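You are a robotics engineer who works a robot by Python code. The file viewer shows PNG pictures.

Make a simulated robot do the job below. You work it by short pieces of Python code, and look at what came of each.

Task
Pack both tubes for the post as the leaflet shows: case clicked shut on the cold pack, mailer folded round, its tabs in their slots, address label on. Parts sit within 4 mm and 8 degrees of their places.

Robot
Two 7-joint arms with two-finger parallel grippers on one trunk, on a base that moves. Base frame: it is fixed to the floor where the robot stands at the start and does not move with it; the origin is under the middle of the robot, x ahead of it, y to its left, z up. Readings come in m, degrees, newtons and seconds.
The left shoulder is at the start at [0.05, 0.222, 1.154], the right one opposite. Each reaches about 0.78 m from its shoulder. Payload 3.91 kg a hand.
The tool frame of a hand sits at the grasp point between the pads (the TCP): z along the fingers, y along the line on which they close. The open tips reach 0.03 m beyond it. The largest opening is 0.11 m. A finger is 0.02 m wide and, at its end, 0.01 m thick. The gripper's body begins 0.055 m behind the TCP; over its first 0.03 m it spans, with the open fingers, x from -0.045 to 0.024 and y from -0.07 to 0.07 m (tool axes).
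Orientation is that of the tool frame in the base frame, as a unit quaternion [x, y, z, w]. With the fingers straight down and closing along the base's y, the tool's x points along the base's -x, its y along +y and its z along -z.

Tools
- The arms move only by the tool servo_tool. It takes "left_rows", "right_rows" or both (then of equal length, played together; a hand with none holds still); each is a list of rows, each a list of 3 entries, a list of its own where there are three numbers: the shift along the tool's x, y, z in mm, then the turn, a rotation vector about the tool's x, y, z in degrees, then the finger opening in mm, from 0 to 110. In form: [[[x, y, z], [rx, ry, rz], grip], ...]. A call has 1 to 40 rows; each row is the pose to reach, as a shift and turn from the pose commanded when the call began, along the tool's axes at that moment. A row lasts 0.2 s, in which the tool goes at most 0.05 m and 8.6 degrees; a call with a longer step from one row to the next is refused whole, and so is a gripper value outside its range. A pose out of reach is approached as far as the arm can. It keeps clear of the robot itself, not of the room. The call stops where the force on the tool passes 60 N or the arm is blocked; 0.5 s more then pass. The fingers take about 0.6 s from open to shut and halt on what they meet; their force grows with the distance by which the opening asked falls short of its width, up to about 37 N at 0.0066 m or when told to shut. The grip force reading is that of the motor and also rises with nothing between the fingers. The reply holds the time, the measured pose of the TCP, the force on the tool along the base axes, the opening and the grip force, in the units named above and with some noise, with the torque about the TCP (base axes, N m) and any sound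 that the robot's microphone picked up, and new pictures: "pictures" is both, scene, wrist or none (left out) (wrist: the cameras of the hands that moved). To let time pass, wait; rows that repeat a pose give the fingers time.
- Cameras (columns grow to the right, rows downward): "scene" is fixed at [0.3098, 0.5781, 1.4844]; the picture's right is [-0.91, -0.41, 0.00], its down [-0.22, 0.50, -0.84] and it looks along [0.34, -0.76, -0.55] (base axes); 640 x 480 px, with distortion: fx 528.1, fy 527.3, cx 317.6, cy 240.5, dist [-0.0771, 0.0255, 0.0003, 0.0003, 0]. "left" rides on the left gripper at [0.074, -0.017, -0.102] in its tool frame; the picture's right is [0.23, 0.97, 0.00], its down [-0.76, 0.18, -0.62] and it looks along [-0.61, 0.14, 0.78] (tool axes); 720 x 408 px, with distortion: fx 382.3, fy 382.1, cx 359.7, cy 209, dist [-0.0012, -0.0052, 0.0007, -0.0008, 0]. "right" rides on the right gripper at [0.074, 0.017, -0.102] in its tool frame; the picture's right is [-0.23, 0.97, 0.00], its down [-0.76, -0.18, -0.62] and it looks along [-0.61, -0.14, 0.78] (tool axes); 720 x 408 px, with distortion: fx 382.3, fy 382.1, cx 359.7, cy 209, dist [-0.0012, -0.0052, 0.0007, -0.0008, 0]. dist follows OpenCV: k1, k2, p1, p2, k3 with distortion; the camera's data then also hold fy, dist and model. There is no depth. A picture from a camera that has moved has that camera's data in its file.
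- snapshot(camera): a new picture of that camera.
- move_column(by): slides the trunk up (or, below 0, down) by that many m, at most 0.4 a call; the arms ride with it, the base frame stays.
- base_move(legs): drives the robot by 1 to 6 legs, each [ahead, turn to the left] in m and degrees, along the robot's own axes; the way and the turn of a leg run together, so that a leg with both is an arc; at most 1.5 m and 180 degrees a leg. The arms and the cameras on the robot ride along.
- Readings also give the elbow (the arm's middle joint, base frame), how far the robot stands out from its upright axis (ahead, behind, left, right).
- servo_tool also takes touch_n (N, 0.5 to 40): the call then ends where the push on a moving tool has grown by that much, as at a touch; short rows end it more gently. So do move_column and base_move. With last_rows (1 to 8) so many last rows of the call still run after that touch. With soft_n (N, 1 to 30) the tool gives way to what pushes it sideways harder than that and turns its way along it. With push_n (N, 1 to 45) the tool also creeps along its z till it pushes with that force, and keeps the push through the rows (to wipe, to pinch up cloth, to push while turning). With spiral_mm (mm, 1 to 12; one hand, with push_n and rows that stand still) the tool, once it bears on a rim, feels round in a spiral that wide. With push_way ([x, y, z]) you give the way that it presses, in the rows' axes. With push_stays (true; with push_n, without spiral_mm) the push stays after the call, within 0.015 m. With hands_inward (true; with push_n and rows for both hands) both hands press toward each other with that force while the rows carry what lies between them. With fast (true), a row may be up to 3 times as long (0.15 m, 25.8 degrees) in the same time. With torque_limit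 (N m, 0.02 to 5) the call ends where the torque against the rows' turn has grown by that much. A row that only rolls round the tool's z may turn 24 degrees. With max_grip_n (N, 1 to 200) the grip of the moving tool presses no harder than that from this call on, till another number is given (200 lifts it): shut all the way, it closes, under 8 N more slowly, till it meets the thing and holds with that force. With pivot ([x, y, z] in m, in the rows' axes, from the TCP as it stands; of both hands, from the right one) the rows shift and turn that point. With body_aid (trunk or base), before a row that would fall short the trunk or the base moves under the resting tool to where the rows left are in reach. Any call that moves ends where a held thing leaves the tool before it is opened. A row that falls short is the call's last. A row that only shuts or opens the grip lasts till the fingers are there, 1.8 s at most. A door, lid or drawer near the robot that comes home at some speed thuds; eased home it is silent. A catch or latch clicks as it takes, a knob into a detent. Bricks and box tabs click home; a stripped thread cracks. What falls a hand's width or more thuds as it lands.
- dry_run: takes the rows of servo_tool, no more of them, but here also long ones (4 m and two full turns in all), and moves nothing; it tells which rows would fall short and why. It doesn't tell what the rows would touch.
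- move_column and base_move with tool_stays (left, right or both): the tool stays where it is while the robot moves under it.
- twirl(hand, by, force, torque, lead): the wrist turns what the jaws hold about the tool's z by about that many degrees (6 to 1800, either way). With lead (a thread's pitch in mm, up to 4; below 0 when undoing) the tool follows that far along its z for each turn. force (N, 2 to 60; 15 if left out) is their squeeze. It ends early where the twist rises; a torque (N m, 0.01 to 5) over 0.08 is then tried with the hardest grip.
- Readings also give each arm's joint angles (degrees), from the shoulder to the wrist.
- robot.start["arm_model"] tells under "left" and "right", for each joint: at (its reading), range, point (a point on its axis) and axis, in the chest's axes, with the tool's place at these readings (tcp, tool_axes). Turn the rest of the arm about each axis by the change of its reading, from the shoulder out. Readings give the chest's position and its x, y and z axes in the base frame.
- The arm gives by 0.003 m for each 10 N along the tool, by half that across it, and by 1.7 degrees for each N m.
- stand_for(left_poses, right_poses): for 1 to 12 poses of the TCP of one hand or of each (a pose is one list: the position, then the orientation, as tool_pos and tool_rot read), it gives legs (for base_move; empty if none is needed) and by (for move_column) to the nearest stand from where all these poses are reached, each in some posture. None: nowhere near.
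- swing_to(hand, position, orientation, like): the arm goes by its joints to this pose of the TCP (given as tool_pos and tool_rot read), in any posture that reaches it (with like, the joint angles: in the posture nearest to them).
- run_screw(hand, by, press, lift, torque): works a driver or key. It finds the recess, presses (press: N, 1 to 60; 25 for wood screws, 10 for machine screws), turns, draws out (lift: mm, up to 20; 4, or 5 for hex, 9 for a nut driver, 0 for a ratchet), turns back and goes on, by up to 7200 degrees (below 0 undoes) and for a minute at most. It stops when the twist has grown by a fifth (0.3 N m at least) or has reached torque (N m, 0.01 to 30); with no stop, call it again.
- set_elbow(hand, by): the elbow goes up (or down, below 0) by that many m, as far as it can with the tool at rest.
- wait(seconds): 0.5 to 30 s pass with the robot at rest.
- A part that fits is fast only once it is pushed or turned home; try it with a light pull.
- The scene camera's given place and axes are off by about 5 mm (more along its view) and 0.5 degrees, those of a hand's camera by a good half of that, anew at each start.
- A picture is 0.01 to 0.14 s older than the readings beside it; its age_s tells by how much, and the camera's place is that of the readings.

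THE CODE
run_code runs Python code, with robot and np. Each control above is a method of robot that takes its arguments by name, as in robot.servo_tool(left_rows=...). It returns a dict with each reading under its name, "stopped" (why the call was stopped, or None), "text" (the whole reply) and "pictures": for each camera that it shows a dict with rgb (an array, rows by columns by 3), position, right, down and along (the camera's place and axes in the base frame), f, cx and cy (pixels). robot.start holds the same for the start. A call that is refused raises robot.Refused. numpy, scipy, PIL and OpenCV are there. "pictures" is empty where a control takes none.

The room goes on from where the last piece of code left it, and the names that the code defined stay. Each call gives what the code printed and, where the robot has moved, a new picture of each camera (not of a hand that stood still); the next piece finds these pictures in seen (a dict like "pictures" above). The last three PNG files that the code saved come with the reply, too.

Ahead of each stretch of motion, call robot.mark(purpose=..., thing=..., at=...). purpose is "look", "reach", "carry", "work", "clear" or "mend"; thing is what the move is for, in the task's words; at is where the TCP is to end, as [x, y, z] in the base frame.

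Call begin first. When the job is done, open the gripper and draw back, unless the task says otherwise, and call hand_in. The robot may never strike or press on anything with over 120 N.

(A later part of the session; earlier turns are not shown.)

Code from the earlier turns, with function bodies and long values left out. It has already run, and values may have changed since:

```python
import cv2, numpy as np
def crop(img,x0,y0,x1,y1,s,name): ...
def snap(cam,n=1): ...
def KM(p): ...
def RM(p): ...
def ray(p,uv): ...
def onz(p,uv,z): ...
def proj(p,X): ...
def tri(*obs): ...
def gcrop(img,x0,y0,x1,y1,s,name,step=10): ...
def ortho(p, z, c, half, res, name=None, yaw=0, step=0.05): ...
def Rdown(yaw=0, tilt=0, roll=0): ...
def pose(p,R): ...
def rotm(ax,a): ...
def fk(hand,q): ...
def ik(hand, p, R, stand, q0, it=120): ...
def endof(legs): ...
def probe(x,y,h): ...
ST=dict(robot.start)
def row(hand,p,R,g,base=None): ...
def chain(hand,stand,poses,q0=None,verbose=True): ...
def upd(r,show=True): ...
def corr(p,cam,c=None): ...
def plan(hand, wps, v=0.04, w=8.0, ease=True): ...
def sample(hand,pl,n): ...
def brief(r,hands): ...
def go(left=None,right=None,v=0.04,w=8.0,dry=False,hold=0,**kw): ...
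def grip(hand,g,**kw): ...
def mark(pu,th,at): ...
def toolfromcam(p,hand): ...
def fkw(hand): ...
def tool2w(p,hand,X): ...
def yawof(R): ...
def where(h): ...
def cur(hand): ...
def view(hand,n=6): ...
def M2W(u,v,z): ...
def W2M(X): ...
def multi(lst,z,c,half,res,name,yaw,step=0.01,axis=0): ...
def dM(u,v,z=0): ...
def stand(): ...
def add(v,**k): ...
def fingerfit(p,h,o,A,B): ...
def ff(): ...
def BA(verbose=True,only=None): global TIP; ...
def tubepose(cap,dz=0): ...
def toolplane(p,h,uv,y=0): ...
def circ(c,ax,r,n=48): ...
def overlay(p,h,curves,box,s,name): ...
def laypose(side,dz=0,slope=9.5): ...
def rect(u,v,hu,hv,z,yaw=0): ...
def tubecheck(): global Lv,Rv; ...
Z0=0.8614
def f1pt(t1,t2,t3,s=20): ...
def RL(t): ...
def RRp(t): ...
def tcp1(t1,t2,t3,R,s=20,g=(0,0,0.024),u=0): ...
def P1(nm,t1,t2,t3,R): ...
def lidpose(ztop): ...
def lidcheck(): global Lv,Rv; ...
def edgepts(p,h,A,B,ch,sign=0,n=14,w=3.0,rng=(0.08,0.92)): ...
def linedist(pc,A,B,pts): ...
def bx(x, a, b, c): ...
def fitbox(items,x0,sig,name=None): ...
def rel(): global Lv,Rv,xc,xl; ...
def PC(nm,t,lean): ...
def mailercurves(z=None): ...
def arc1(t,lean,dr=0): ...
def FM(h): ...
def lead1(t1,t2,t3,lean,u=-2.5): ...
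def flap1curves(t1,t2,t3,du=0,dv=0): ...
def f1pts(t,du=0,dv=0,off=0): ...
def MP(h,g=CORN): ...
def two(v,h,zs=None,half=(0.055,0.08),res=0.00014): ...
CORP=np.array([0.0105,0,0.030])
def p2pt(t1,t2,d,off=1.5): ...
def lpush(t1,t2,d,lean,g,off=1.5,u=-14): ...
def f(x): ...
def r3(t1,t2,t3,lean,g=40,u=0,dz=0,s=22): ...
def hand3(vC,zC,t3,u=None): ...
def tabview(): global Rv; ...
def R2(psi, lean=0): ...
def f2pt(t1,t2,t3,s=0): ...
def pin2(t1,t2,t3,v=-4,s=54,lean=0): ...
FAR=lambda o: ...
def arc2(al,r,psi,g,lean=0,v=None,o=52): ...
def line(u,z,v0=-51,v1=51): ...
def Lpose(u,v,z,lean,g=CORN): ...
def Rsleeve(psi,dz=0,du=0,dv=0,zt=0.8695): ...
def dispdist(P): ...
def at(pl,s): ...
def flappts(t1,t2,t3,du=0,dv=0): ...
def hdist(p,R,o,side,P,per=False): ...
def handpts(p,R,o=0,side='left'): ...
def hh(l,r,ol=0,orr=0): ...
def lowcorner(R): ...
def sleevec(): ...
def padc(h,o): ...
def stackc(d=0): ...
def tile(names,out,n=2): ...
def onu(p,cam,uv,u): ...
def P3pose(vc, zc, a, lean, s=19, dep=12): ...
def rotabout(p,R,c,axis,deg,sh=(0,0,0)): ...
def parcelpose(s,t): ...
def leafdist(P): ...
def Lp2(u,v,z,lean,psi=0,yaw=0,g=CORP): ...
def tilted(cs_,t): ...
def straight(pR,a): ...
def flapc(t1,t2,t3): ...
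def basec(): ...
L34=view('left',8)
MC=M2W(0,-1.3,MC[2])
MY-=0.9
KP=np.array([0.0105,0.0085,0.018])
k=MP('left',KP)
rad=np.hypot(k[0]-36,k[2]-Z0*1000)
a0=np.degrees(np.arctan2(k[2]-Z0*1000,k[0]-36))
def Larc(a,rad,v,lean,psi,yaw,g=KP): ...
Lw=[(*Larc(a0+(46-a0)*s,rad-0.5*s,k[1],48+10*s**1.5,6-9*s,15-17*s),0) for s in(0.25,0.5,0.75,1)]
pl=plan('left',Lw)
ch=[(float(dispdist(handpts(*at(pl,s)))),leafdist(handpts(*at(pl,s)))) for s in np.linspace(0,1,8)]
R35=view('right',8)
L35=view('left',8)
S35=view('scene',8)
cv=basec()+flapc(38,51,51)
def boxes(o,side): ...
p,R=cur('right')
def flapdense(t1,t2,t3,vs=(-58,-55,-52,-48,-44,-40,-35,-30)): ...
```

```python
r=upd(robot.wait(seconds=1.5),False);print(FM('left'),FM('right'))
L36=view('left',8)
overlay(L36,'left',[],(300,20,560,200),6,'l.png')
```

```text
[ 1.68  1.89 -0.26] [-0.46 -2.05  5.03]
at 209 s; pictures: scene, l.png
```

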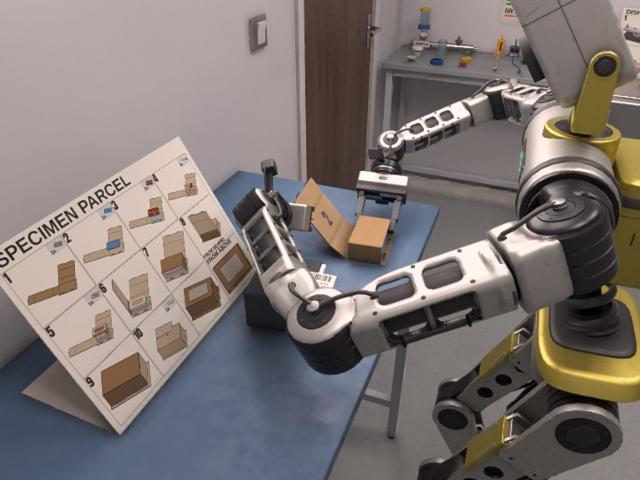

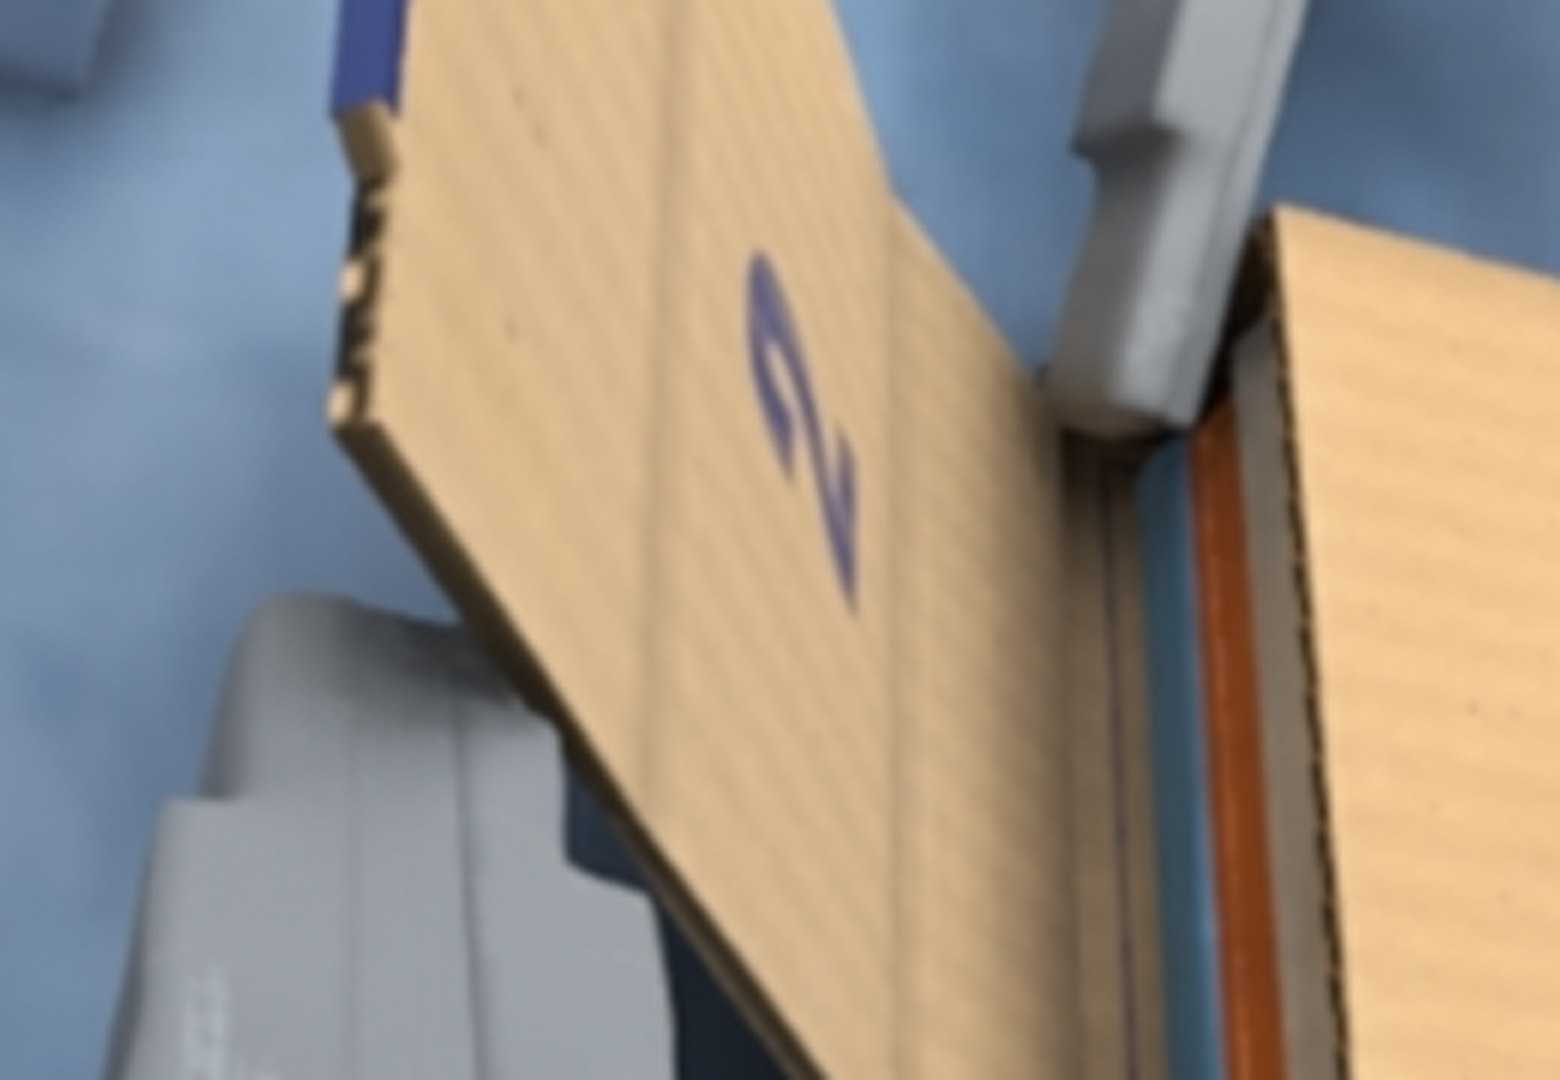

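```python
def onflap(t1,t2,r,off=1.5):
    a,b=np.radians([t1,t2]);return 36+45*np.cos(a)+r*np.cos(b)+off*np.sin(b),Z0+(45*np.sin(a)+r*np.sin(b)-off*np.cos(b))/1000
k=MP('left',KP);print(k,onflap(38,51,87))
e=np.array([k[0]-onflap(38,51,87)[0],k[2]/1000-onflap(38,51,87)[1]])
Lw=[]
for t1,t2,s in((45,59,0.25),(51,67,0.48),(54,78,0.75),(54,90,1)):
    u,z=np.array(onflap(t1,t2,87))+e*(1-s)
    Lw.append((*Lp2(u,k[1]+1.3*min(1,2*s),z,58+5*s,-3+10*s,-2-5*s,KP),0))
pl=plan('left',Lw);ch=[(float(dispdist(handpts(*at(pl,s)))),leafdist(handpts(*at(pl,s)))) for s in np.linspace(0,1,5)];print(ch)
mark('work','mailer flap 2',Lw[-1][0])
r=go(left=Lw,v=0.012,hold=2)
print(FM('left'),FM('right'),MP('left',KP))
R37=view('right',8);L37=view('left',8);S37=view('scene',8)
cv=basec()+flapc(54,90,90)
overlay(R37,'right',basec(),(0,0,720,408),2,'r.png');overlay(L37,'left',cv,(0,0,720,408),2,'l.png');overlay(S37,'scene',cv,(260,150,420,270),6,'s.png')
```

```text
[127.1  58.1 957.5] (np.float64(127.3770768758238), np.float64(0.9557724844498364))
[(27.5, 36.6), (31.5, 52.2), (34.8, 68.2), (37.0, 84.1), (37.5, 99.0)]
t 210.8 stopped: None
  left pos [0.653, -0.2255, 0.9831] rot [-0.582, 0.619, -0.411, -0.33] F [1.8, 2.0, 1.6] T [-0.02, 0.02, 0.04] open 0.0 gf 29.1 q [61.1, 33.5, -68.8, 99.8, -74.7, 44.2, -51.2]
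  > left_mean force: [1.91, 1.83, 1.23]
  > right_mean force: [0.08, -1.02, 5.32]
  > left joints allow a turn about the tool's z of: [120.0, -320.0]
[2.14 1.56 1.23] [-0.06 -1.02  5.32] [ 64.2  57.9 983.6]
at 211 s; pictures: scene, left, r.png, l.png, s.png
```

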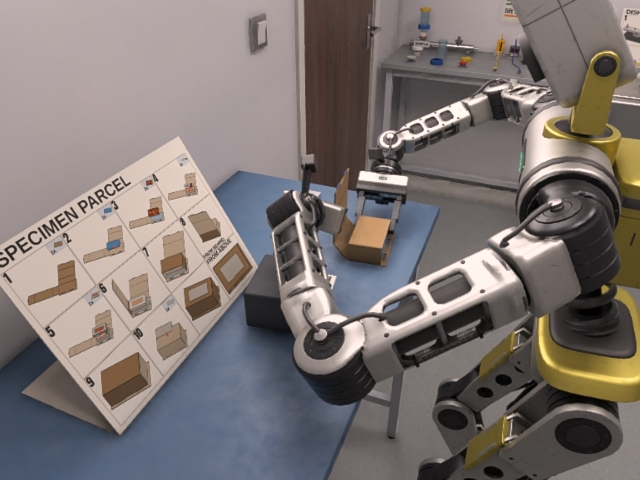

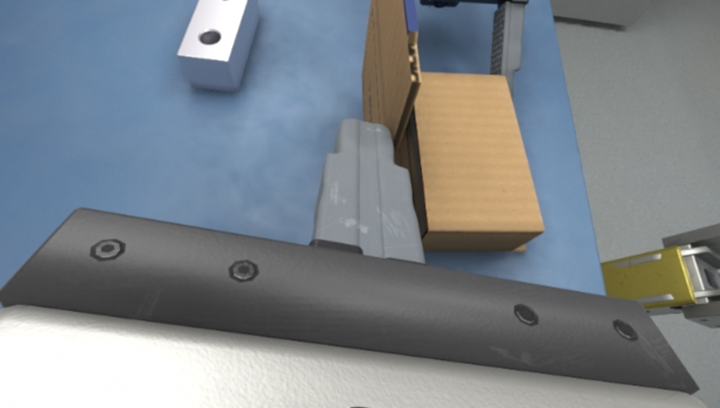

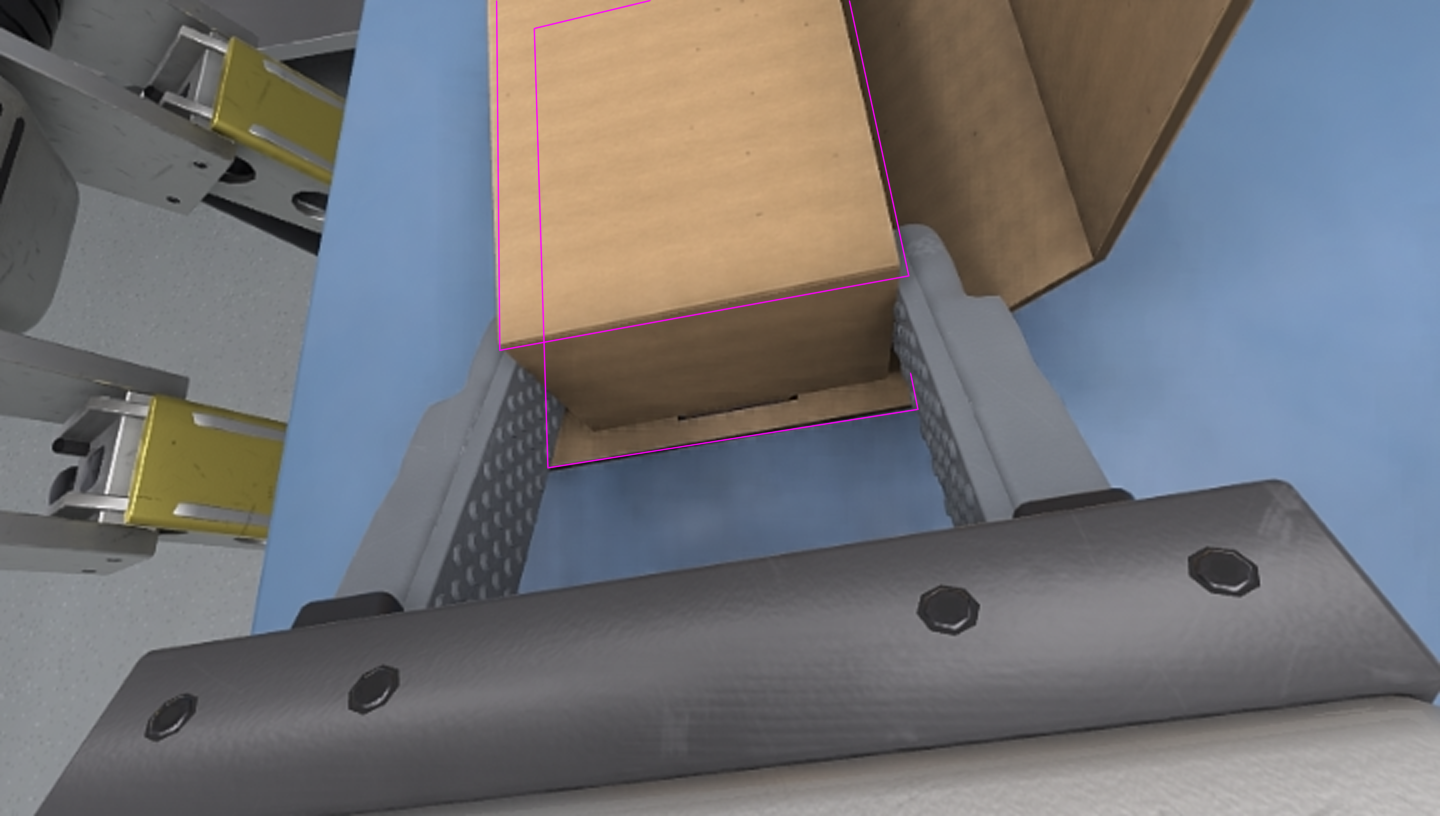

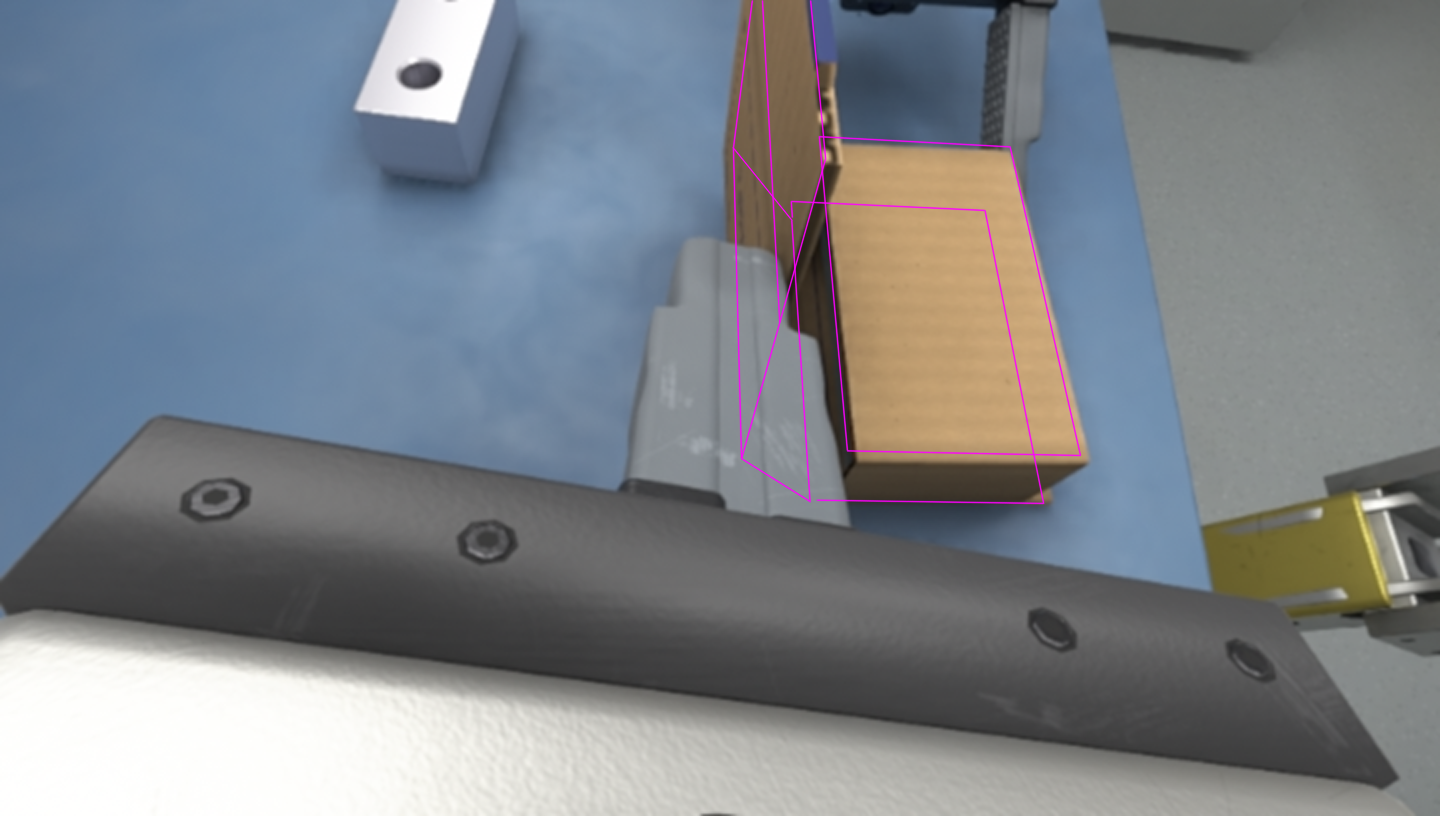

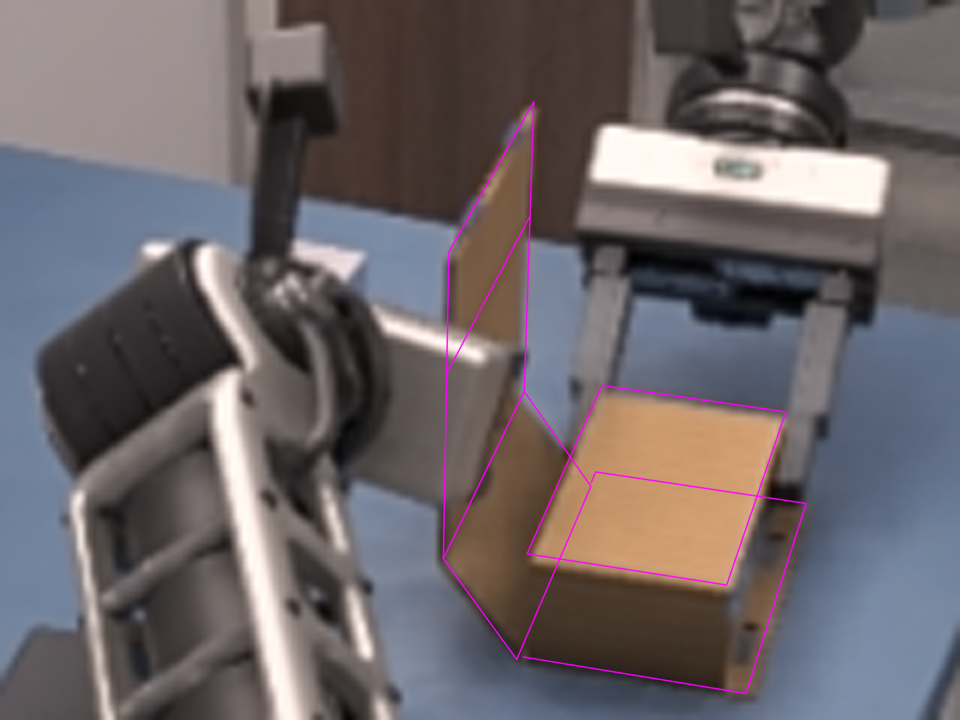

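```python
Lw=[]
for t1,t2,s in((47,80,0.33),(41,68,0.67),(35,56,1)):
    u,z=onflap(t1,t2,87,2.5)
    Lw.append((*Lp2(u,59.3,z,63,7-10*s,-7-5*s,KP),0))
pl=plan('left',Lw);ch=[(float(dispdist(handpts(*at(pl,s)))),leafdist(handpts(*at(pl,s)))) for s in np.linspace(0,1,5)];print(ch)
assert np.min(ch)>8
mark('work','mailer flap 2',Lw[-1][0])
r=go(left=Lw,v=0.014,hold=1)
print(FM('left'),FM('right'),MP('left',KP))
R38=view('right',8);L38=view('left',8);S38=view('scene',8)
cv=basec()+flapc(35,58,58)
overlay(L38,'left',cv,(0,0,720,408),2,'l.png');overlay(S38,'scene',cv,(260,150,420,270),6,'s.png')
```

```text
[(36.5, 98.3), (32.3, 79.5), (27.0, 60.6), (22.2, 41.8), (16.1, 23.4)]
t 212.4 stopped: None
  left pos [0.7125, -0.216, 0.9549] rot [-0.591, 0.616, -0.335, -0.399] F [0.0, 0.4, -0.7] T [-0.01, 0.02, 0.0] open 0.0 gf 28.1 q [62.8, 22.0, -65.6, 71.4, -61.4, 62.7, -65.9]
  > left joints allow a turn about the tool's z of: [110.0, -290.0]
[2.14 1.56 1.23] [-0.06 -1.02  5.32] [122.8  60.2 957. ]
at 212 s; pictures: scene, left, l.png, s.png
```

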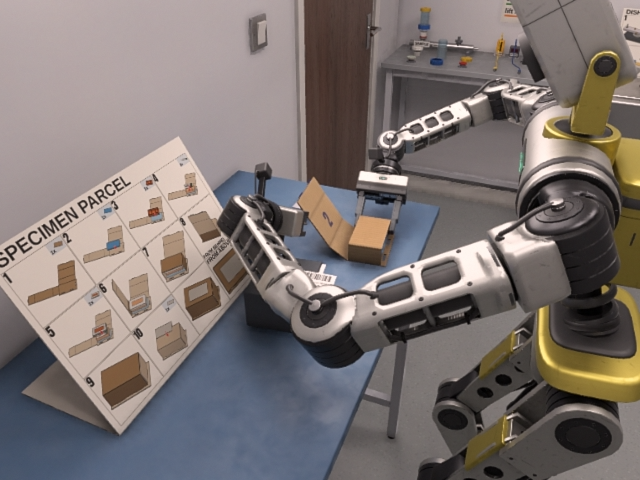

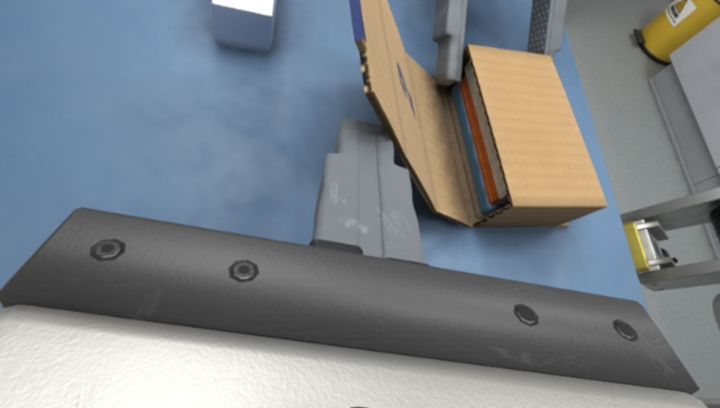

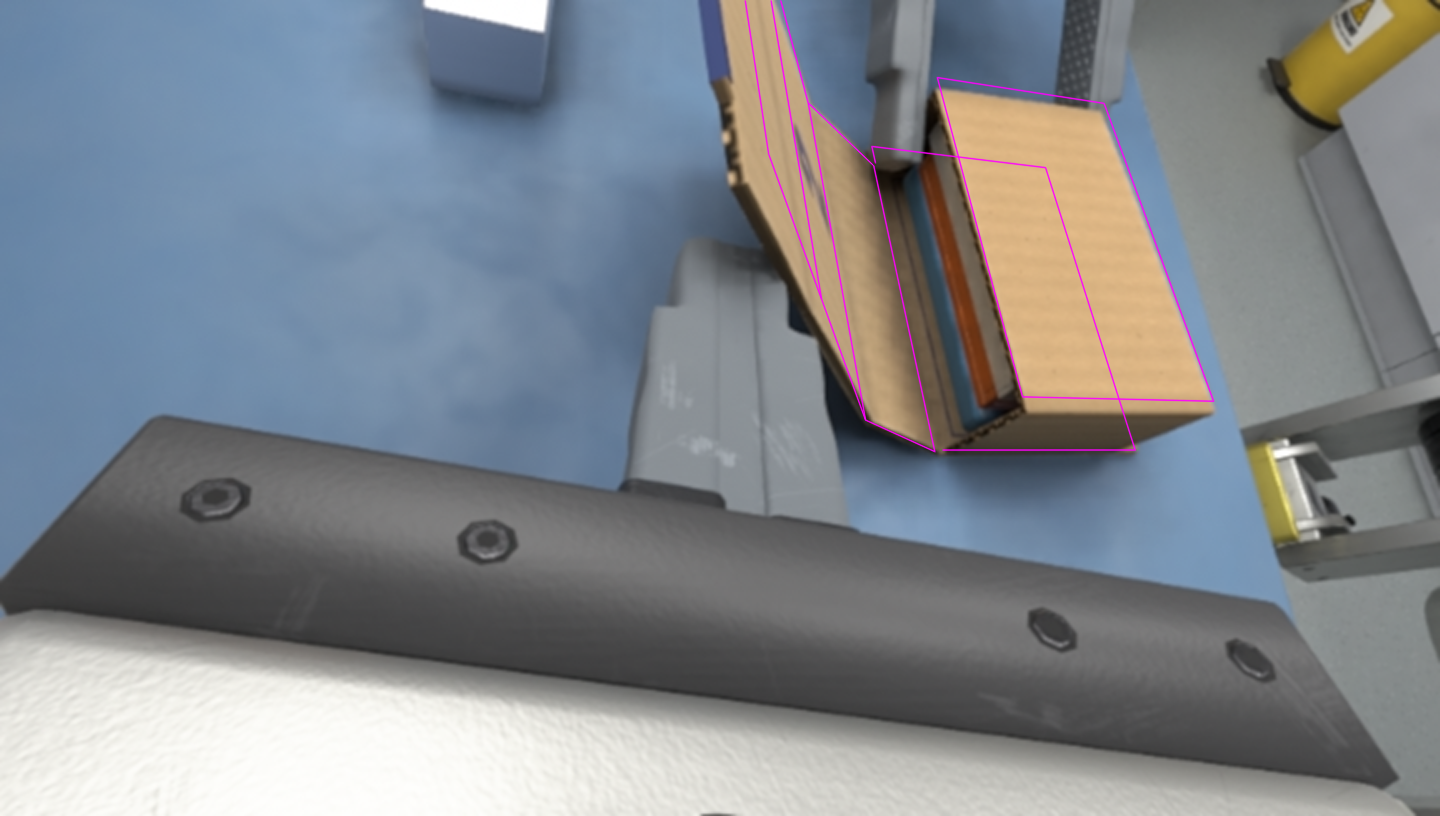

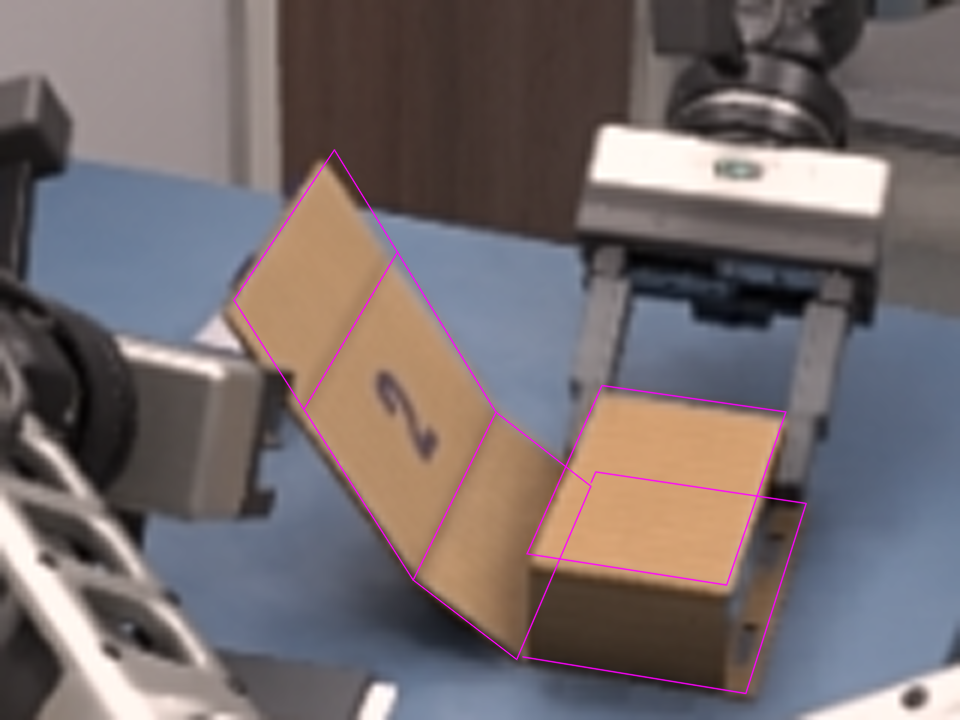

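```python
r=upd(robot.wait(seconds=1.0),False);print(FM('left'),FM('right'),ST['left_wrist_torque'],ST['right_wrist_torque'])
for lean,psi,o,v in((-72,0,80,-20),(-72,4,80,-20),(-68,4,80,-25),(-75,5,80,-20)):
    Rp=R2(psi,lean);pp=M2W(-28,v,0.905)-Rp.apply([-0.0095,o/2000+0.003,0.03])
    P=handpts(pp,Rp,o,'right')
    print(lean,psi,[hdist(pp,Rp,o,'right',flappts(90,t,t)) for t in(130,140,145,150,155)],'low',P[:,2].min().round(3))
    chain('right',stand(),[('press',pp,Rp)])
overlay(R38,'right',basec(),(0,0,720,408),2,'r.png')
```

```text
[ 0.66  0.17 -0.3 ] [-0.19 -0.38  4.88] [0.0, -0.01, -0.01] [0.02, 0.05, 0.06]
-72 0 [18.9, 8.8, 3.9, -0.2, -4.9] low 0.898
   right press [  42.   79.  -73.  116.  -27.   50. -106.] err 0.000 max 0.000 [ 0.35 -0.72  1.1 ]
-72 4 [20.3, 9.6, 4.2, -0.7, -3.6] low 0.89
   right press [  40.   79.  -73.  117.  -27.   48. -111.] err 0.000 max 0.000 [ 0.35 -0.72  1.1 ]
-68 4 [19.2, 8.5, 3.2, -0.7, -4.7] low 0.896
   right press [  43.   81.  -74.  119.  -31.   47. -106.] err 0.000 max 0.000 [ 0.34 -0.72  1.11]
-75 5 [22.1, 11.8, 6.4, 1.3, -3.1] low 0.883
   right press [  37.   78.  -71.  115.  -23.   50. -116.] err 0.000 max 0.000 [ 0.35 -0.72  1.1 ]
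at 213 s; pictures: scene, r.png
```

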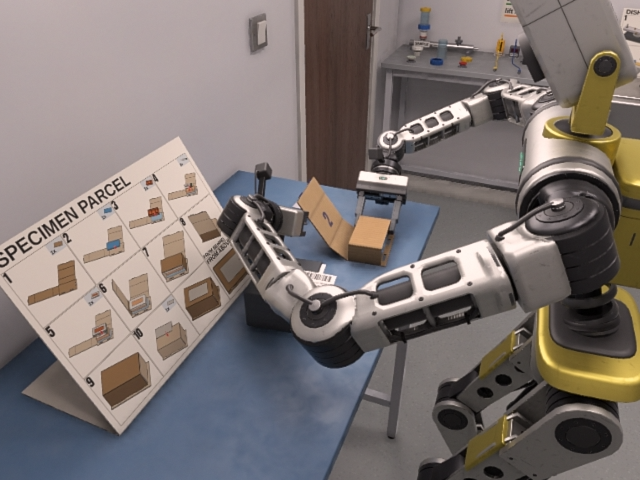

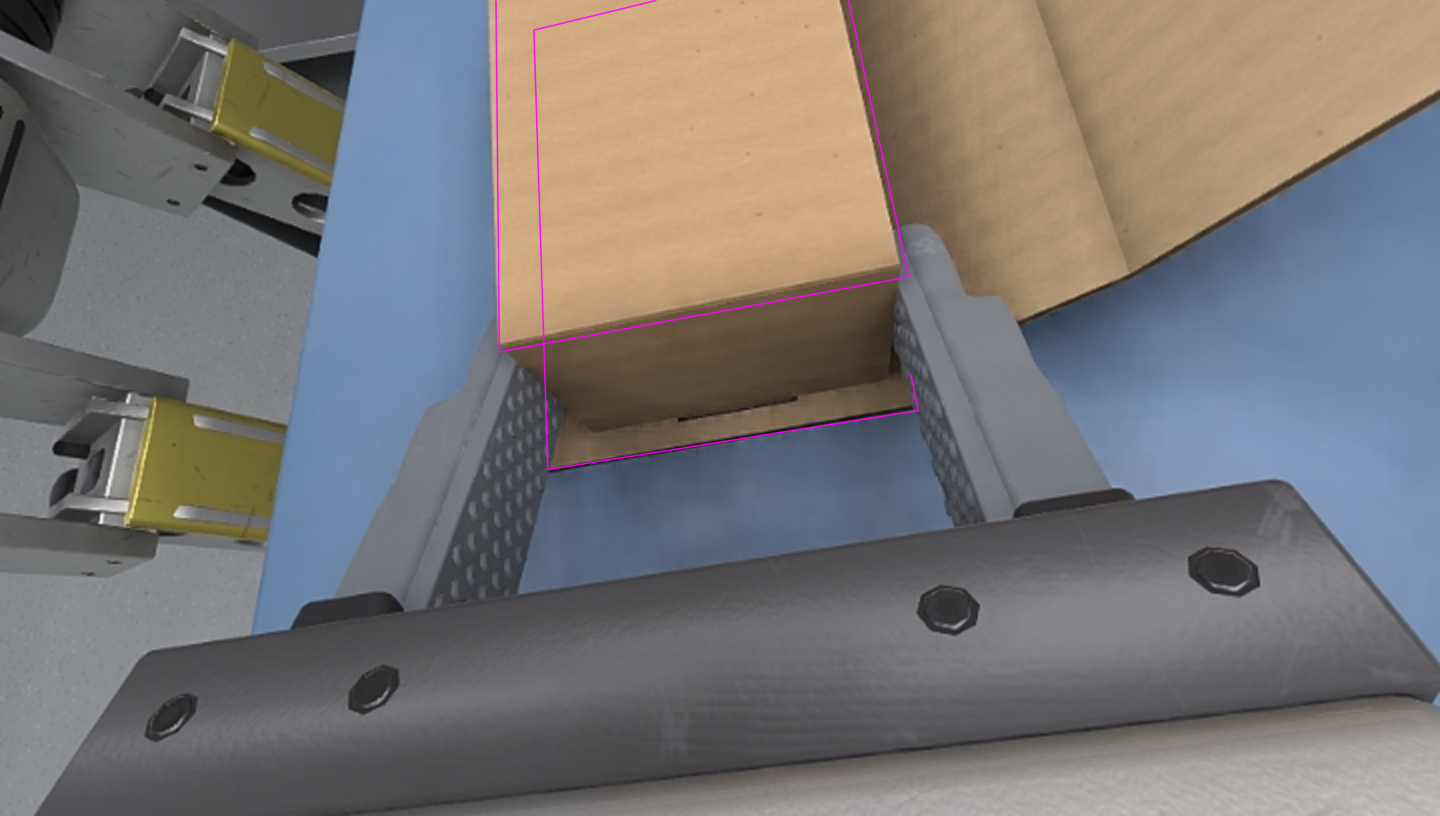

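```python
KT=np.array([0.0105,0.007,0.028])
FP=np.array([(x,y,z) for x in(-9.5,10.5) for z in np.arange(-55,30.1,1) for y in(lambda t:(-t,t))(5.5 if z>29 else 7.5 if z>26 else 8.8 if z>1 else 13.4)])/1000
def gapto(p,R,t1,t2):
    # signed gap of left fingers to flap 2's outer face (P2/P3), with contact place
    Q=np.array([W2M(x) for x in p+R.apply(FP)]);ok=Q[:,1]<58;Q=Q[ok];a,b=np.radians([t1,t2])
    du=Q[:,0]-36-45*np.cos(a);dz=Q[:,2]-Z0*1000-45*np.sin(a);g=du*np.sin(b)-dz*np.cos(b)-1.5;i=g.argmin()
    return g[i],(du*np.cos(b)+dz*np.sin(b))[i],Q[i,1],FP[ok][i]*1000
def Ltouch(t1,t2,r,v,lean,psi,yaw,g=KT):
    u,z=onflap(t1,t2,r);p,R=Lp2(u,v,z,lean,psi,yaw,g);gp=gapto(p,R,t1,t2)[0];b=np.radians(t2)
    return p-dM(np.sin(b),0,-np.cos(b))*gp,R
print(gapto(*cur('left'),35,56))
for a in((35,56,85,48,65,-3,-26),(34,54,78,34,66,-3,-29),(33,52,68,20,66,-3,-29),(30,47,68,20,60,-3,-22),(27,41,68,20,55,-3,-18),(24,36,68,22,50,-3,-15)):
    l=Ltouch(*a);P=handpts(*l);print(a,gapto(*l,*a[:2])[1:],dispdist(P),leafdist(P),P[:,2].min().round(3))
    chain('left',stand(),[('',*l)])
```

```text
(np.float64(0.7729751983926647), np.float64(84.14587501735639), np.float64(57.6), array([10.5,  8.8, 21. ]))
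(35, 56, 85, 48, 65, -3, -26) (np.float64(85.30652761893344), np.float64(50.4), array([10.5,  8.8, 26. ])) 14.6 0.0 0.936
   left  [ 69.  11. -70.  49. -51.  79. -84.] err 0.000 max 0.000 [0.52 0.07 1.06]
(34, 54, 78, 34, 66, -3, -29) (np.float64(78.39125481526018), np.float64(36.4), array([10.5,  8.8, 26. ])) 12.5 0.0 0.927
   left  [ 70.   6. -71.  39. -49.  83. -89.] err 0.000 max 0.000 [0.53 0.04 1.06]
(33, 52, 68, 20, 66, -3, -29) (np.float64(81.13491019506986), np.float64(44.4), array([10.5, 13.4,  1. ])) 9.8 0.0 0.917
   left  [ 69.   3. -71.  36. -50.  83. -91.] err 0.000 max 0.000 [0.53 0.03 1.06]
(30, 47, 68, 20, 60, -3, -22) (np.float64(90.74790924435699), np.float64(57.3), array([ 10.5,  13.4, -16. ])) 13.9 0.2 0.908
   left  [ 68.   8. -71.  47. -56.  74. -81.] err 0.000 max 0.000 [0.52 0.05 1.05]
(27, 41, 68, 20, 55, -3, -18) (np.float64(90.67484283642565), np.float64(57.4), array([ 10.5,  13.4, -18. ])) 14.0 0.0 0.895
   left  [ 69.   8. -73.  49. -61.  70. -76.] err 0.000 max 0.000 [0.52 0.05 1.05]
(24, 36, 68, 22, 50, -3, -15) (np.float64(89.14327205948706), np.float64(57.3), array([ 10.5,  13.4, -18. ])) 14.7 0.0 0.884
   left  [ 70.   9. -75.  51. -65.  68. -71.] err 0.000 max 0.000 [0.52 0.06 1.06]
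at 213 s; pictures: none, as the robot has not moved
```

```python
Lw=[]
for t1,t2,s in((30,46,0.5),(24,36,1)):
    u,z=onflap(t1,t2,86,2.5)
    Lw.append((*Lp2(u,59.0,z,63-12*s,-3+6*s,-12+19*s,KP),0))
pl=plan('left',Lw);ch=[(float(dispdist(handpts(*at(pl,s)))),leafdist(handpts(*at(pl,s)))) for s in np.linspace(0,1,5)];print(ch)
assert np.min(ch)>8
mark('work','mailer flap 2',Lw[-1][0])
r=go(left=Lw,v=0.012,w=6,hold=3)
print(FM('left'),FM('right'),MP('left',KP))
R39=view('right',8);L39=view('left',8);S39=view('scene',8)
cv=basec()+flapc(24,36,36)
overlay(L39,'left',cv,(0,0,720,408),2,'l.png');overlay(S39,'scene',cv,(260,150,420,270),6,'s.png')
```

```text
[(15.6, 23.7), (15.1, 23.2), (14.6, 23.5), (15.1, 25.1), (15.5, 27.2)]
t 215.0 stopped: None
  left pos [0.7302, -0.2121, 0.9319] rot [0.709, -0.559, 0.355, 0.243] F [-0.4, -0.3, -1.0] T [0.02, 0.0, 0.0] open 0.0 gf 28.8 q [69.4, 27.2, -79.4, 84.8, -84.7, 42.3, -34.8]
  > left_mean force: [0.0, -0.22, 0.12]
  > right_mean force: [-0.3, 0.07, 4.92]
  > left joints allow a turn about the tool's z of: [130.0, -210.0]
[-0.03 -0.22  0.12] [-0.29  0.11  4.92] [147.9  58.7 928.7]
at 215 s; pictures: scene, left, l.png, s.png
```

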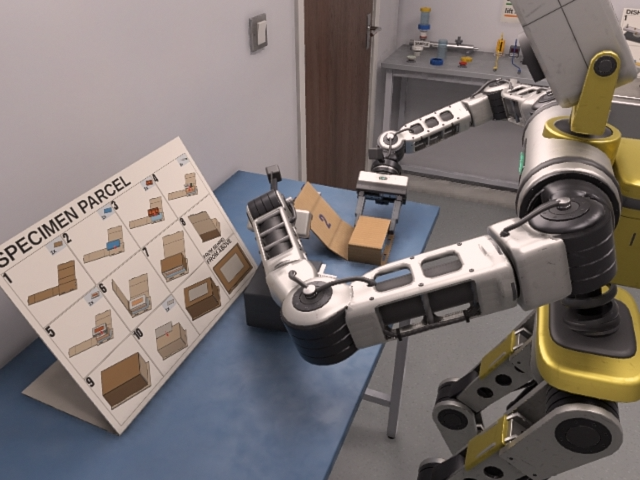

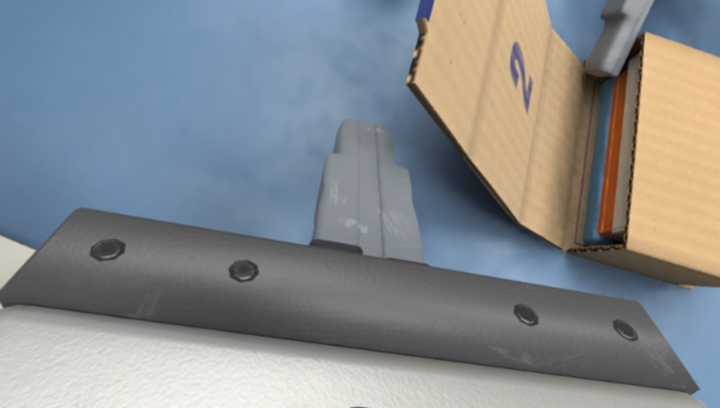

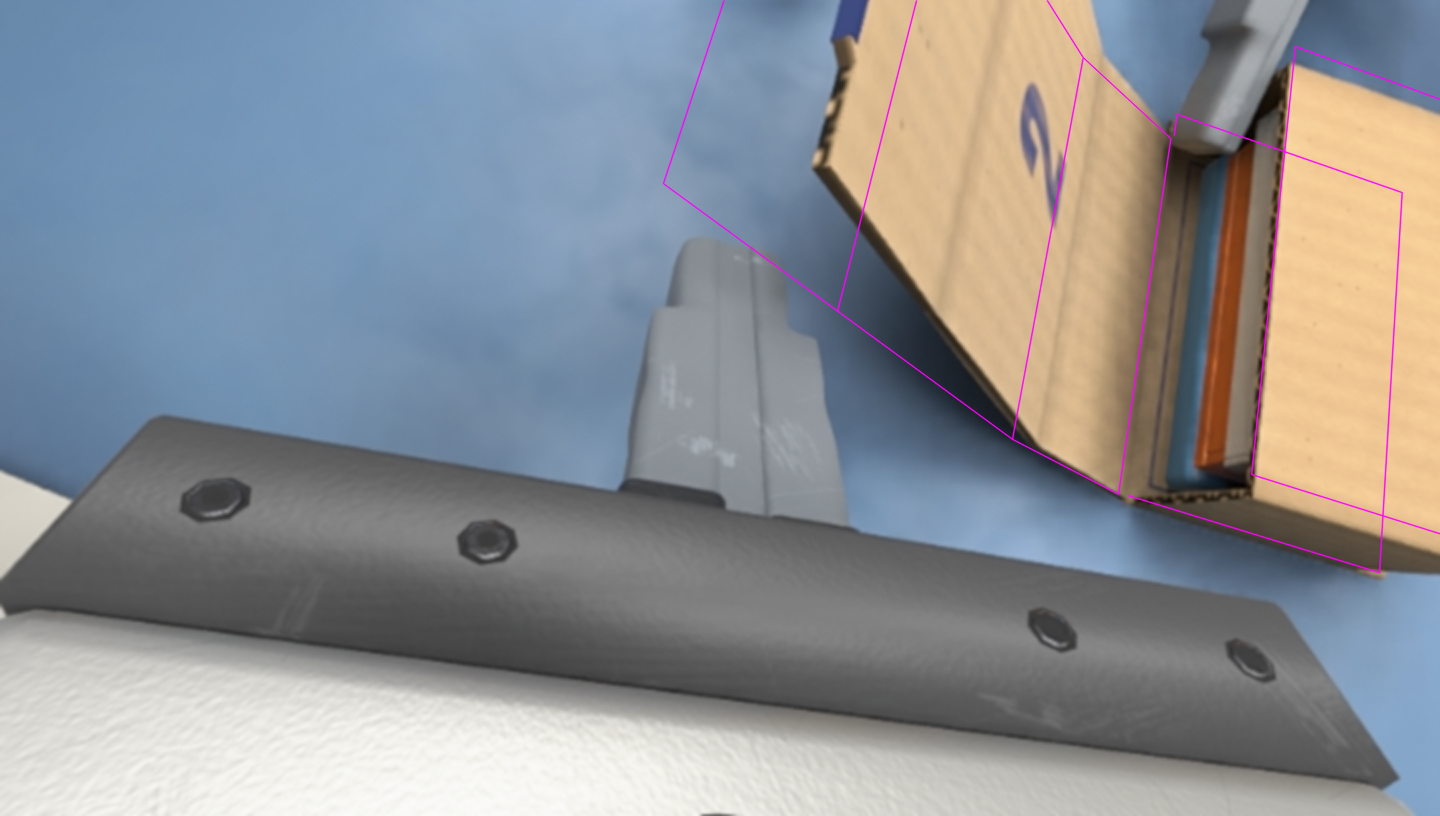

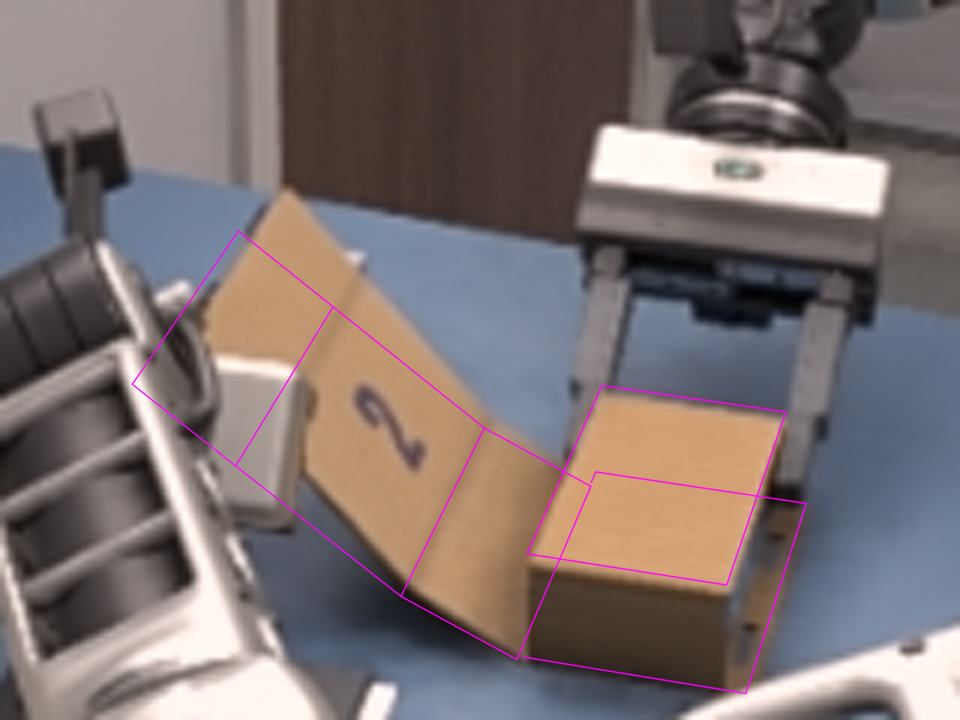

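```python
def Rfar(u,v,z,psi,lean,o):
    R=R2(psi,lean);return M2W(u,v,z)-R.apply([-0.0095,o/2000,0.03]),R
Rw=[(*Rfar(37.3,-53,0.898,0,-60,74),74),(*Rfar(35,-50,0.914,0,-63,74),74),(*Rfar(-15,-25,0.915,2,-73,74),74),(*Rfar(-29.5,-20,0.9075,2,-75,74),74)]
l=Ltouch(31,48,74,15,58,-1,-6);l=(l[0]+dM(np.sin(np.radians(48)),0,-np.cos(np.radians(48)))*5,l[1])
Lw=[(*l,0)]
pl=plan('left',Lw);ch=[(float(dispdist(handpts(*at(pl,s)))),leafdist(handpts(*at(pl,s))),round(gapto(*at(pl,s),31,48)[0],1)) for s in np.linspace(0,1,5)];print(ch)
assert np.min(np.array(ch)[:,:2])>7
mark('reach','mailer',Rw[-1][0])
grip('right',74)
R40=view('right',6)
r=go(left=Lw,right=Rw,v=0.016)
print(MP('right',np.array([-0.0095,0.037,0.03])))
R41=view('right',8);L41=view('left',8);S41=view('scene',8)
cv=basec()+flapc(31,48,48)
overlay(R40,'right',[],(240,100,480,250),5,'a.png');overlay(R41,'right',basec(),(0,0,720,408),2,'r.png');overlay(S41,'scene',cv,(260,150,440,280),6,'s.png')
```

```text
[(16.3, 28.0, np.float64(23.7)), (17.5, 21.1, np.float64(17.7)), (17.7, 14.5, np.float64(9.6)), (17.9, 12.3, np.float64(6.9)), (18.3, 8.8, np.float64(5.0))]
t 216.0 stopped: None
  right pos [0.5973, -0.3796, 0.8946] rot [0.572, 0.664, 0.315, -0.363] F [-0.2, 0.6, -0.2] T [-0.04, 0.01, -0.01] open 0.0745 gf 0.0 q [59.0, 69.3, -82.9, 103.2, -43.2, 54.2, -90.6]
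  > left_mean force: [0.0, -0.07, 0.3]
  > right_mean force: [0.11, 0.06, 0.23]
  > right joints allow a turn about the tool's z of: [290.0, -90.0]
t 218.2 stopped: None
  left pos [0.7363, -0.248, 0.928] rot [0.628, -0.608, 0.341, 0.346] F [0.4, 0.3, 0.0] T [0.01, 0.03, 0.01] open 0.0 gf 28.6 q [64.4, 16.4, -70.5, 66.2, -67.2, 54.9, -62.7]
  right pos [0.5301, -0.3663, 0.9232] rot [0.516, 0.604, 0.411, -0.447] F [-0.1, 0.4, -0.1] T [-0.02, -0.02, -0.02] open 0.0745 gf 0.1 q [45.6, 78.0, -78.6, 114.3, -22.1, 50.2, -112.2]
  > left joints allow a turn about the tool's z of: [110.0, -290.0]
  > right joints allow a turn about the tool's z of: [300.0, -60.0]
[-27.6 -20.4 906.9]
at 218 s; pictures: scene, right, left, a.png, r.png, s.png
```

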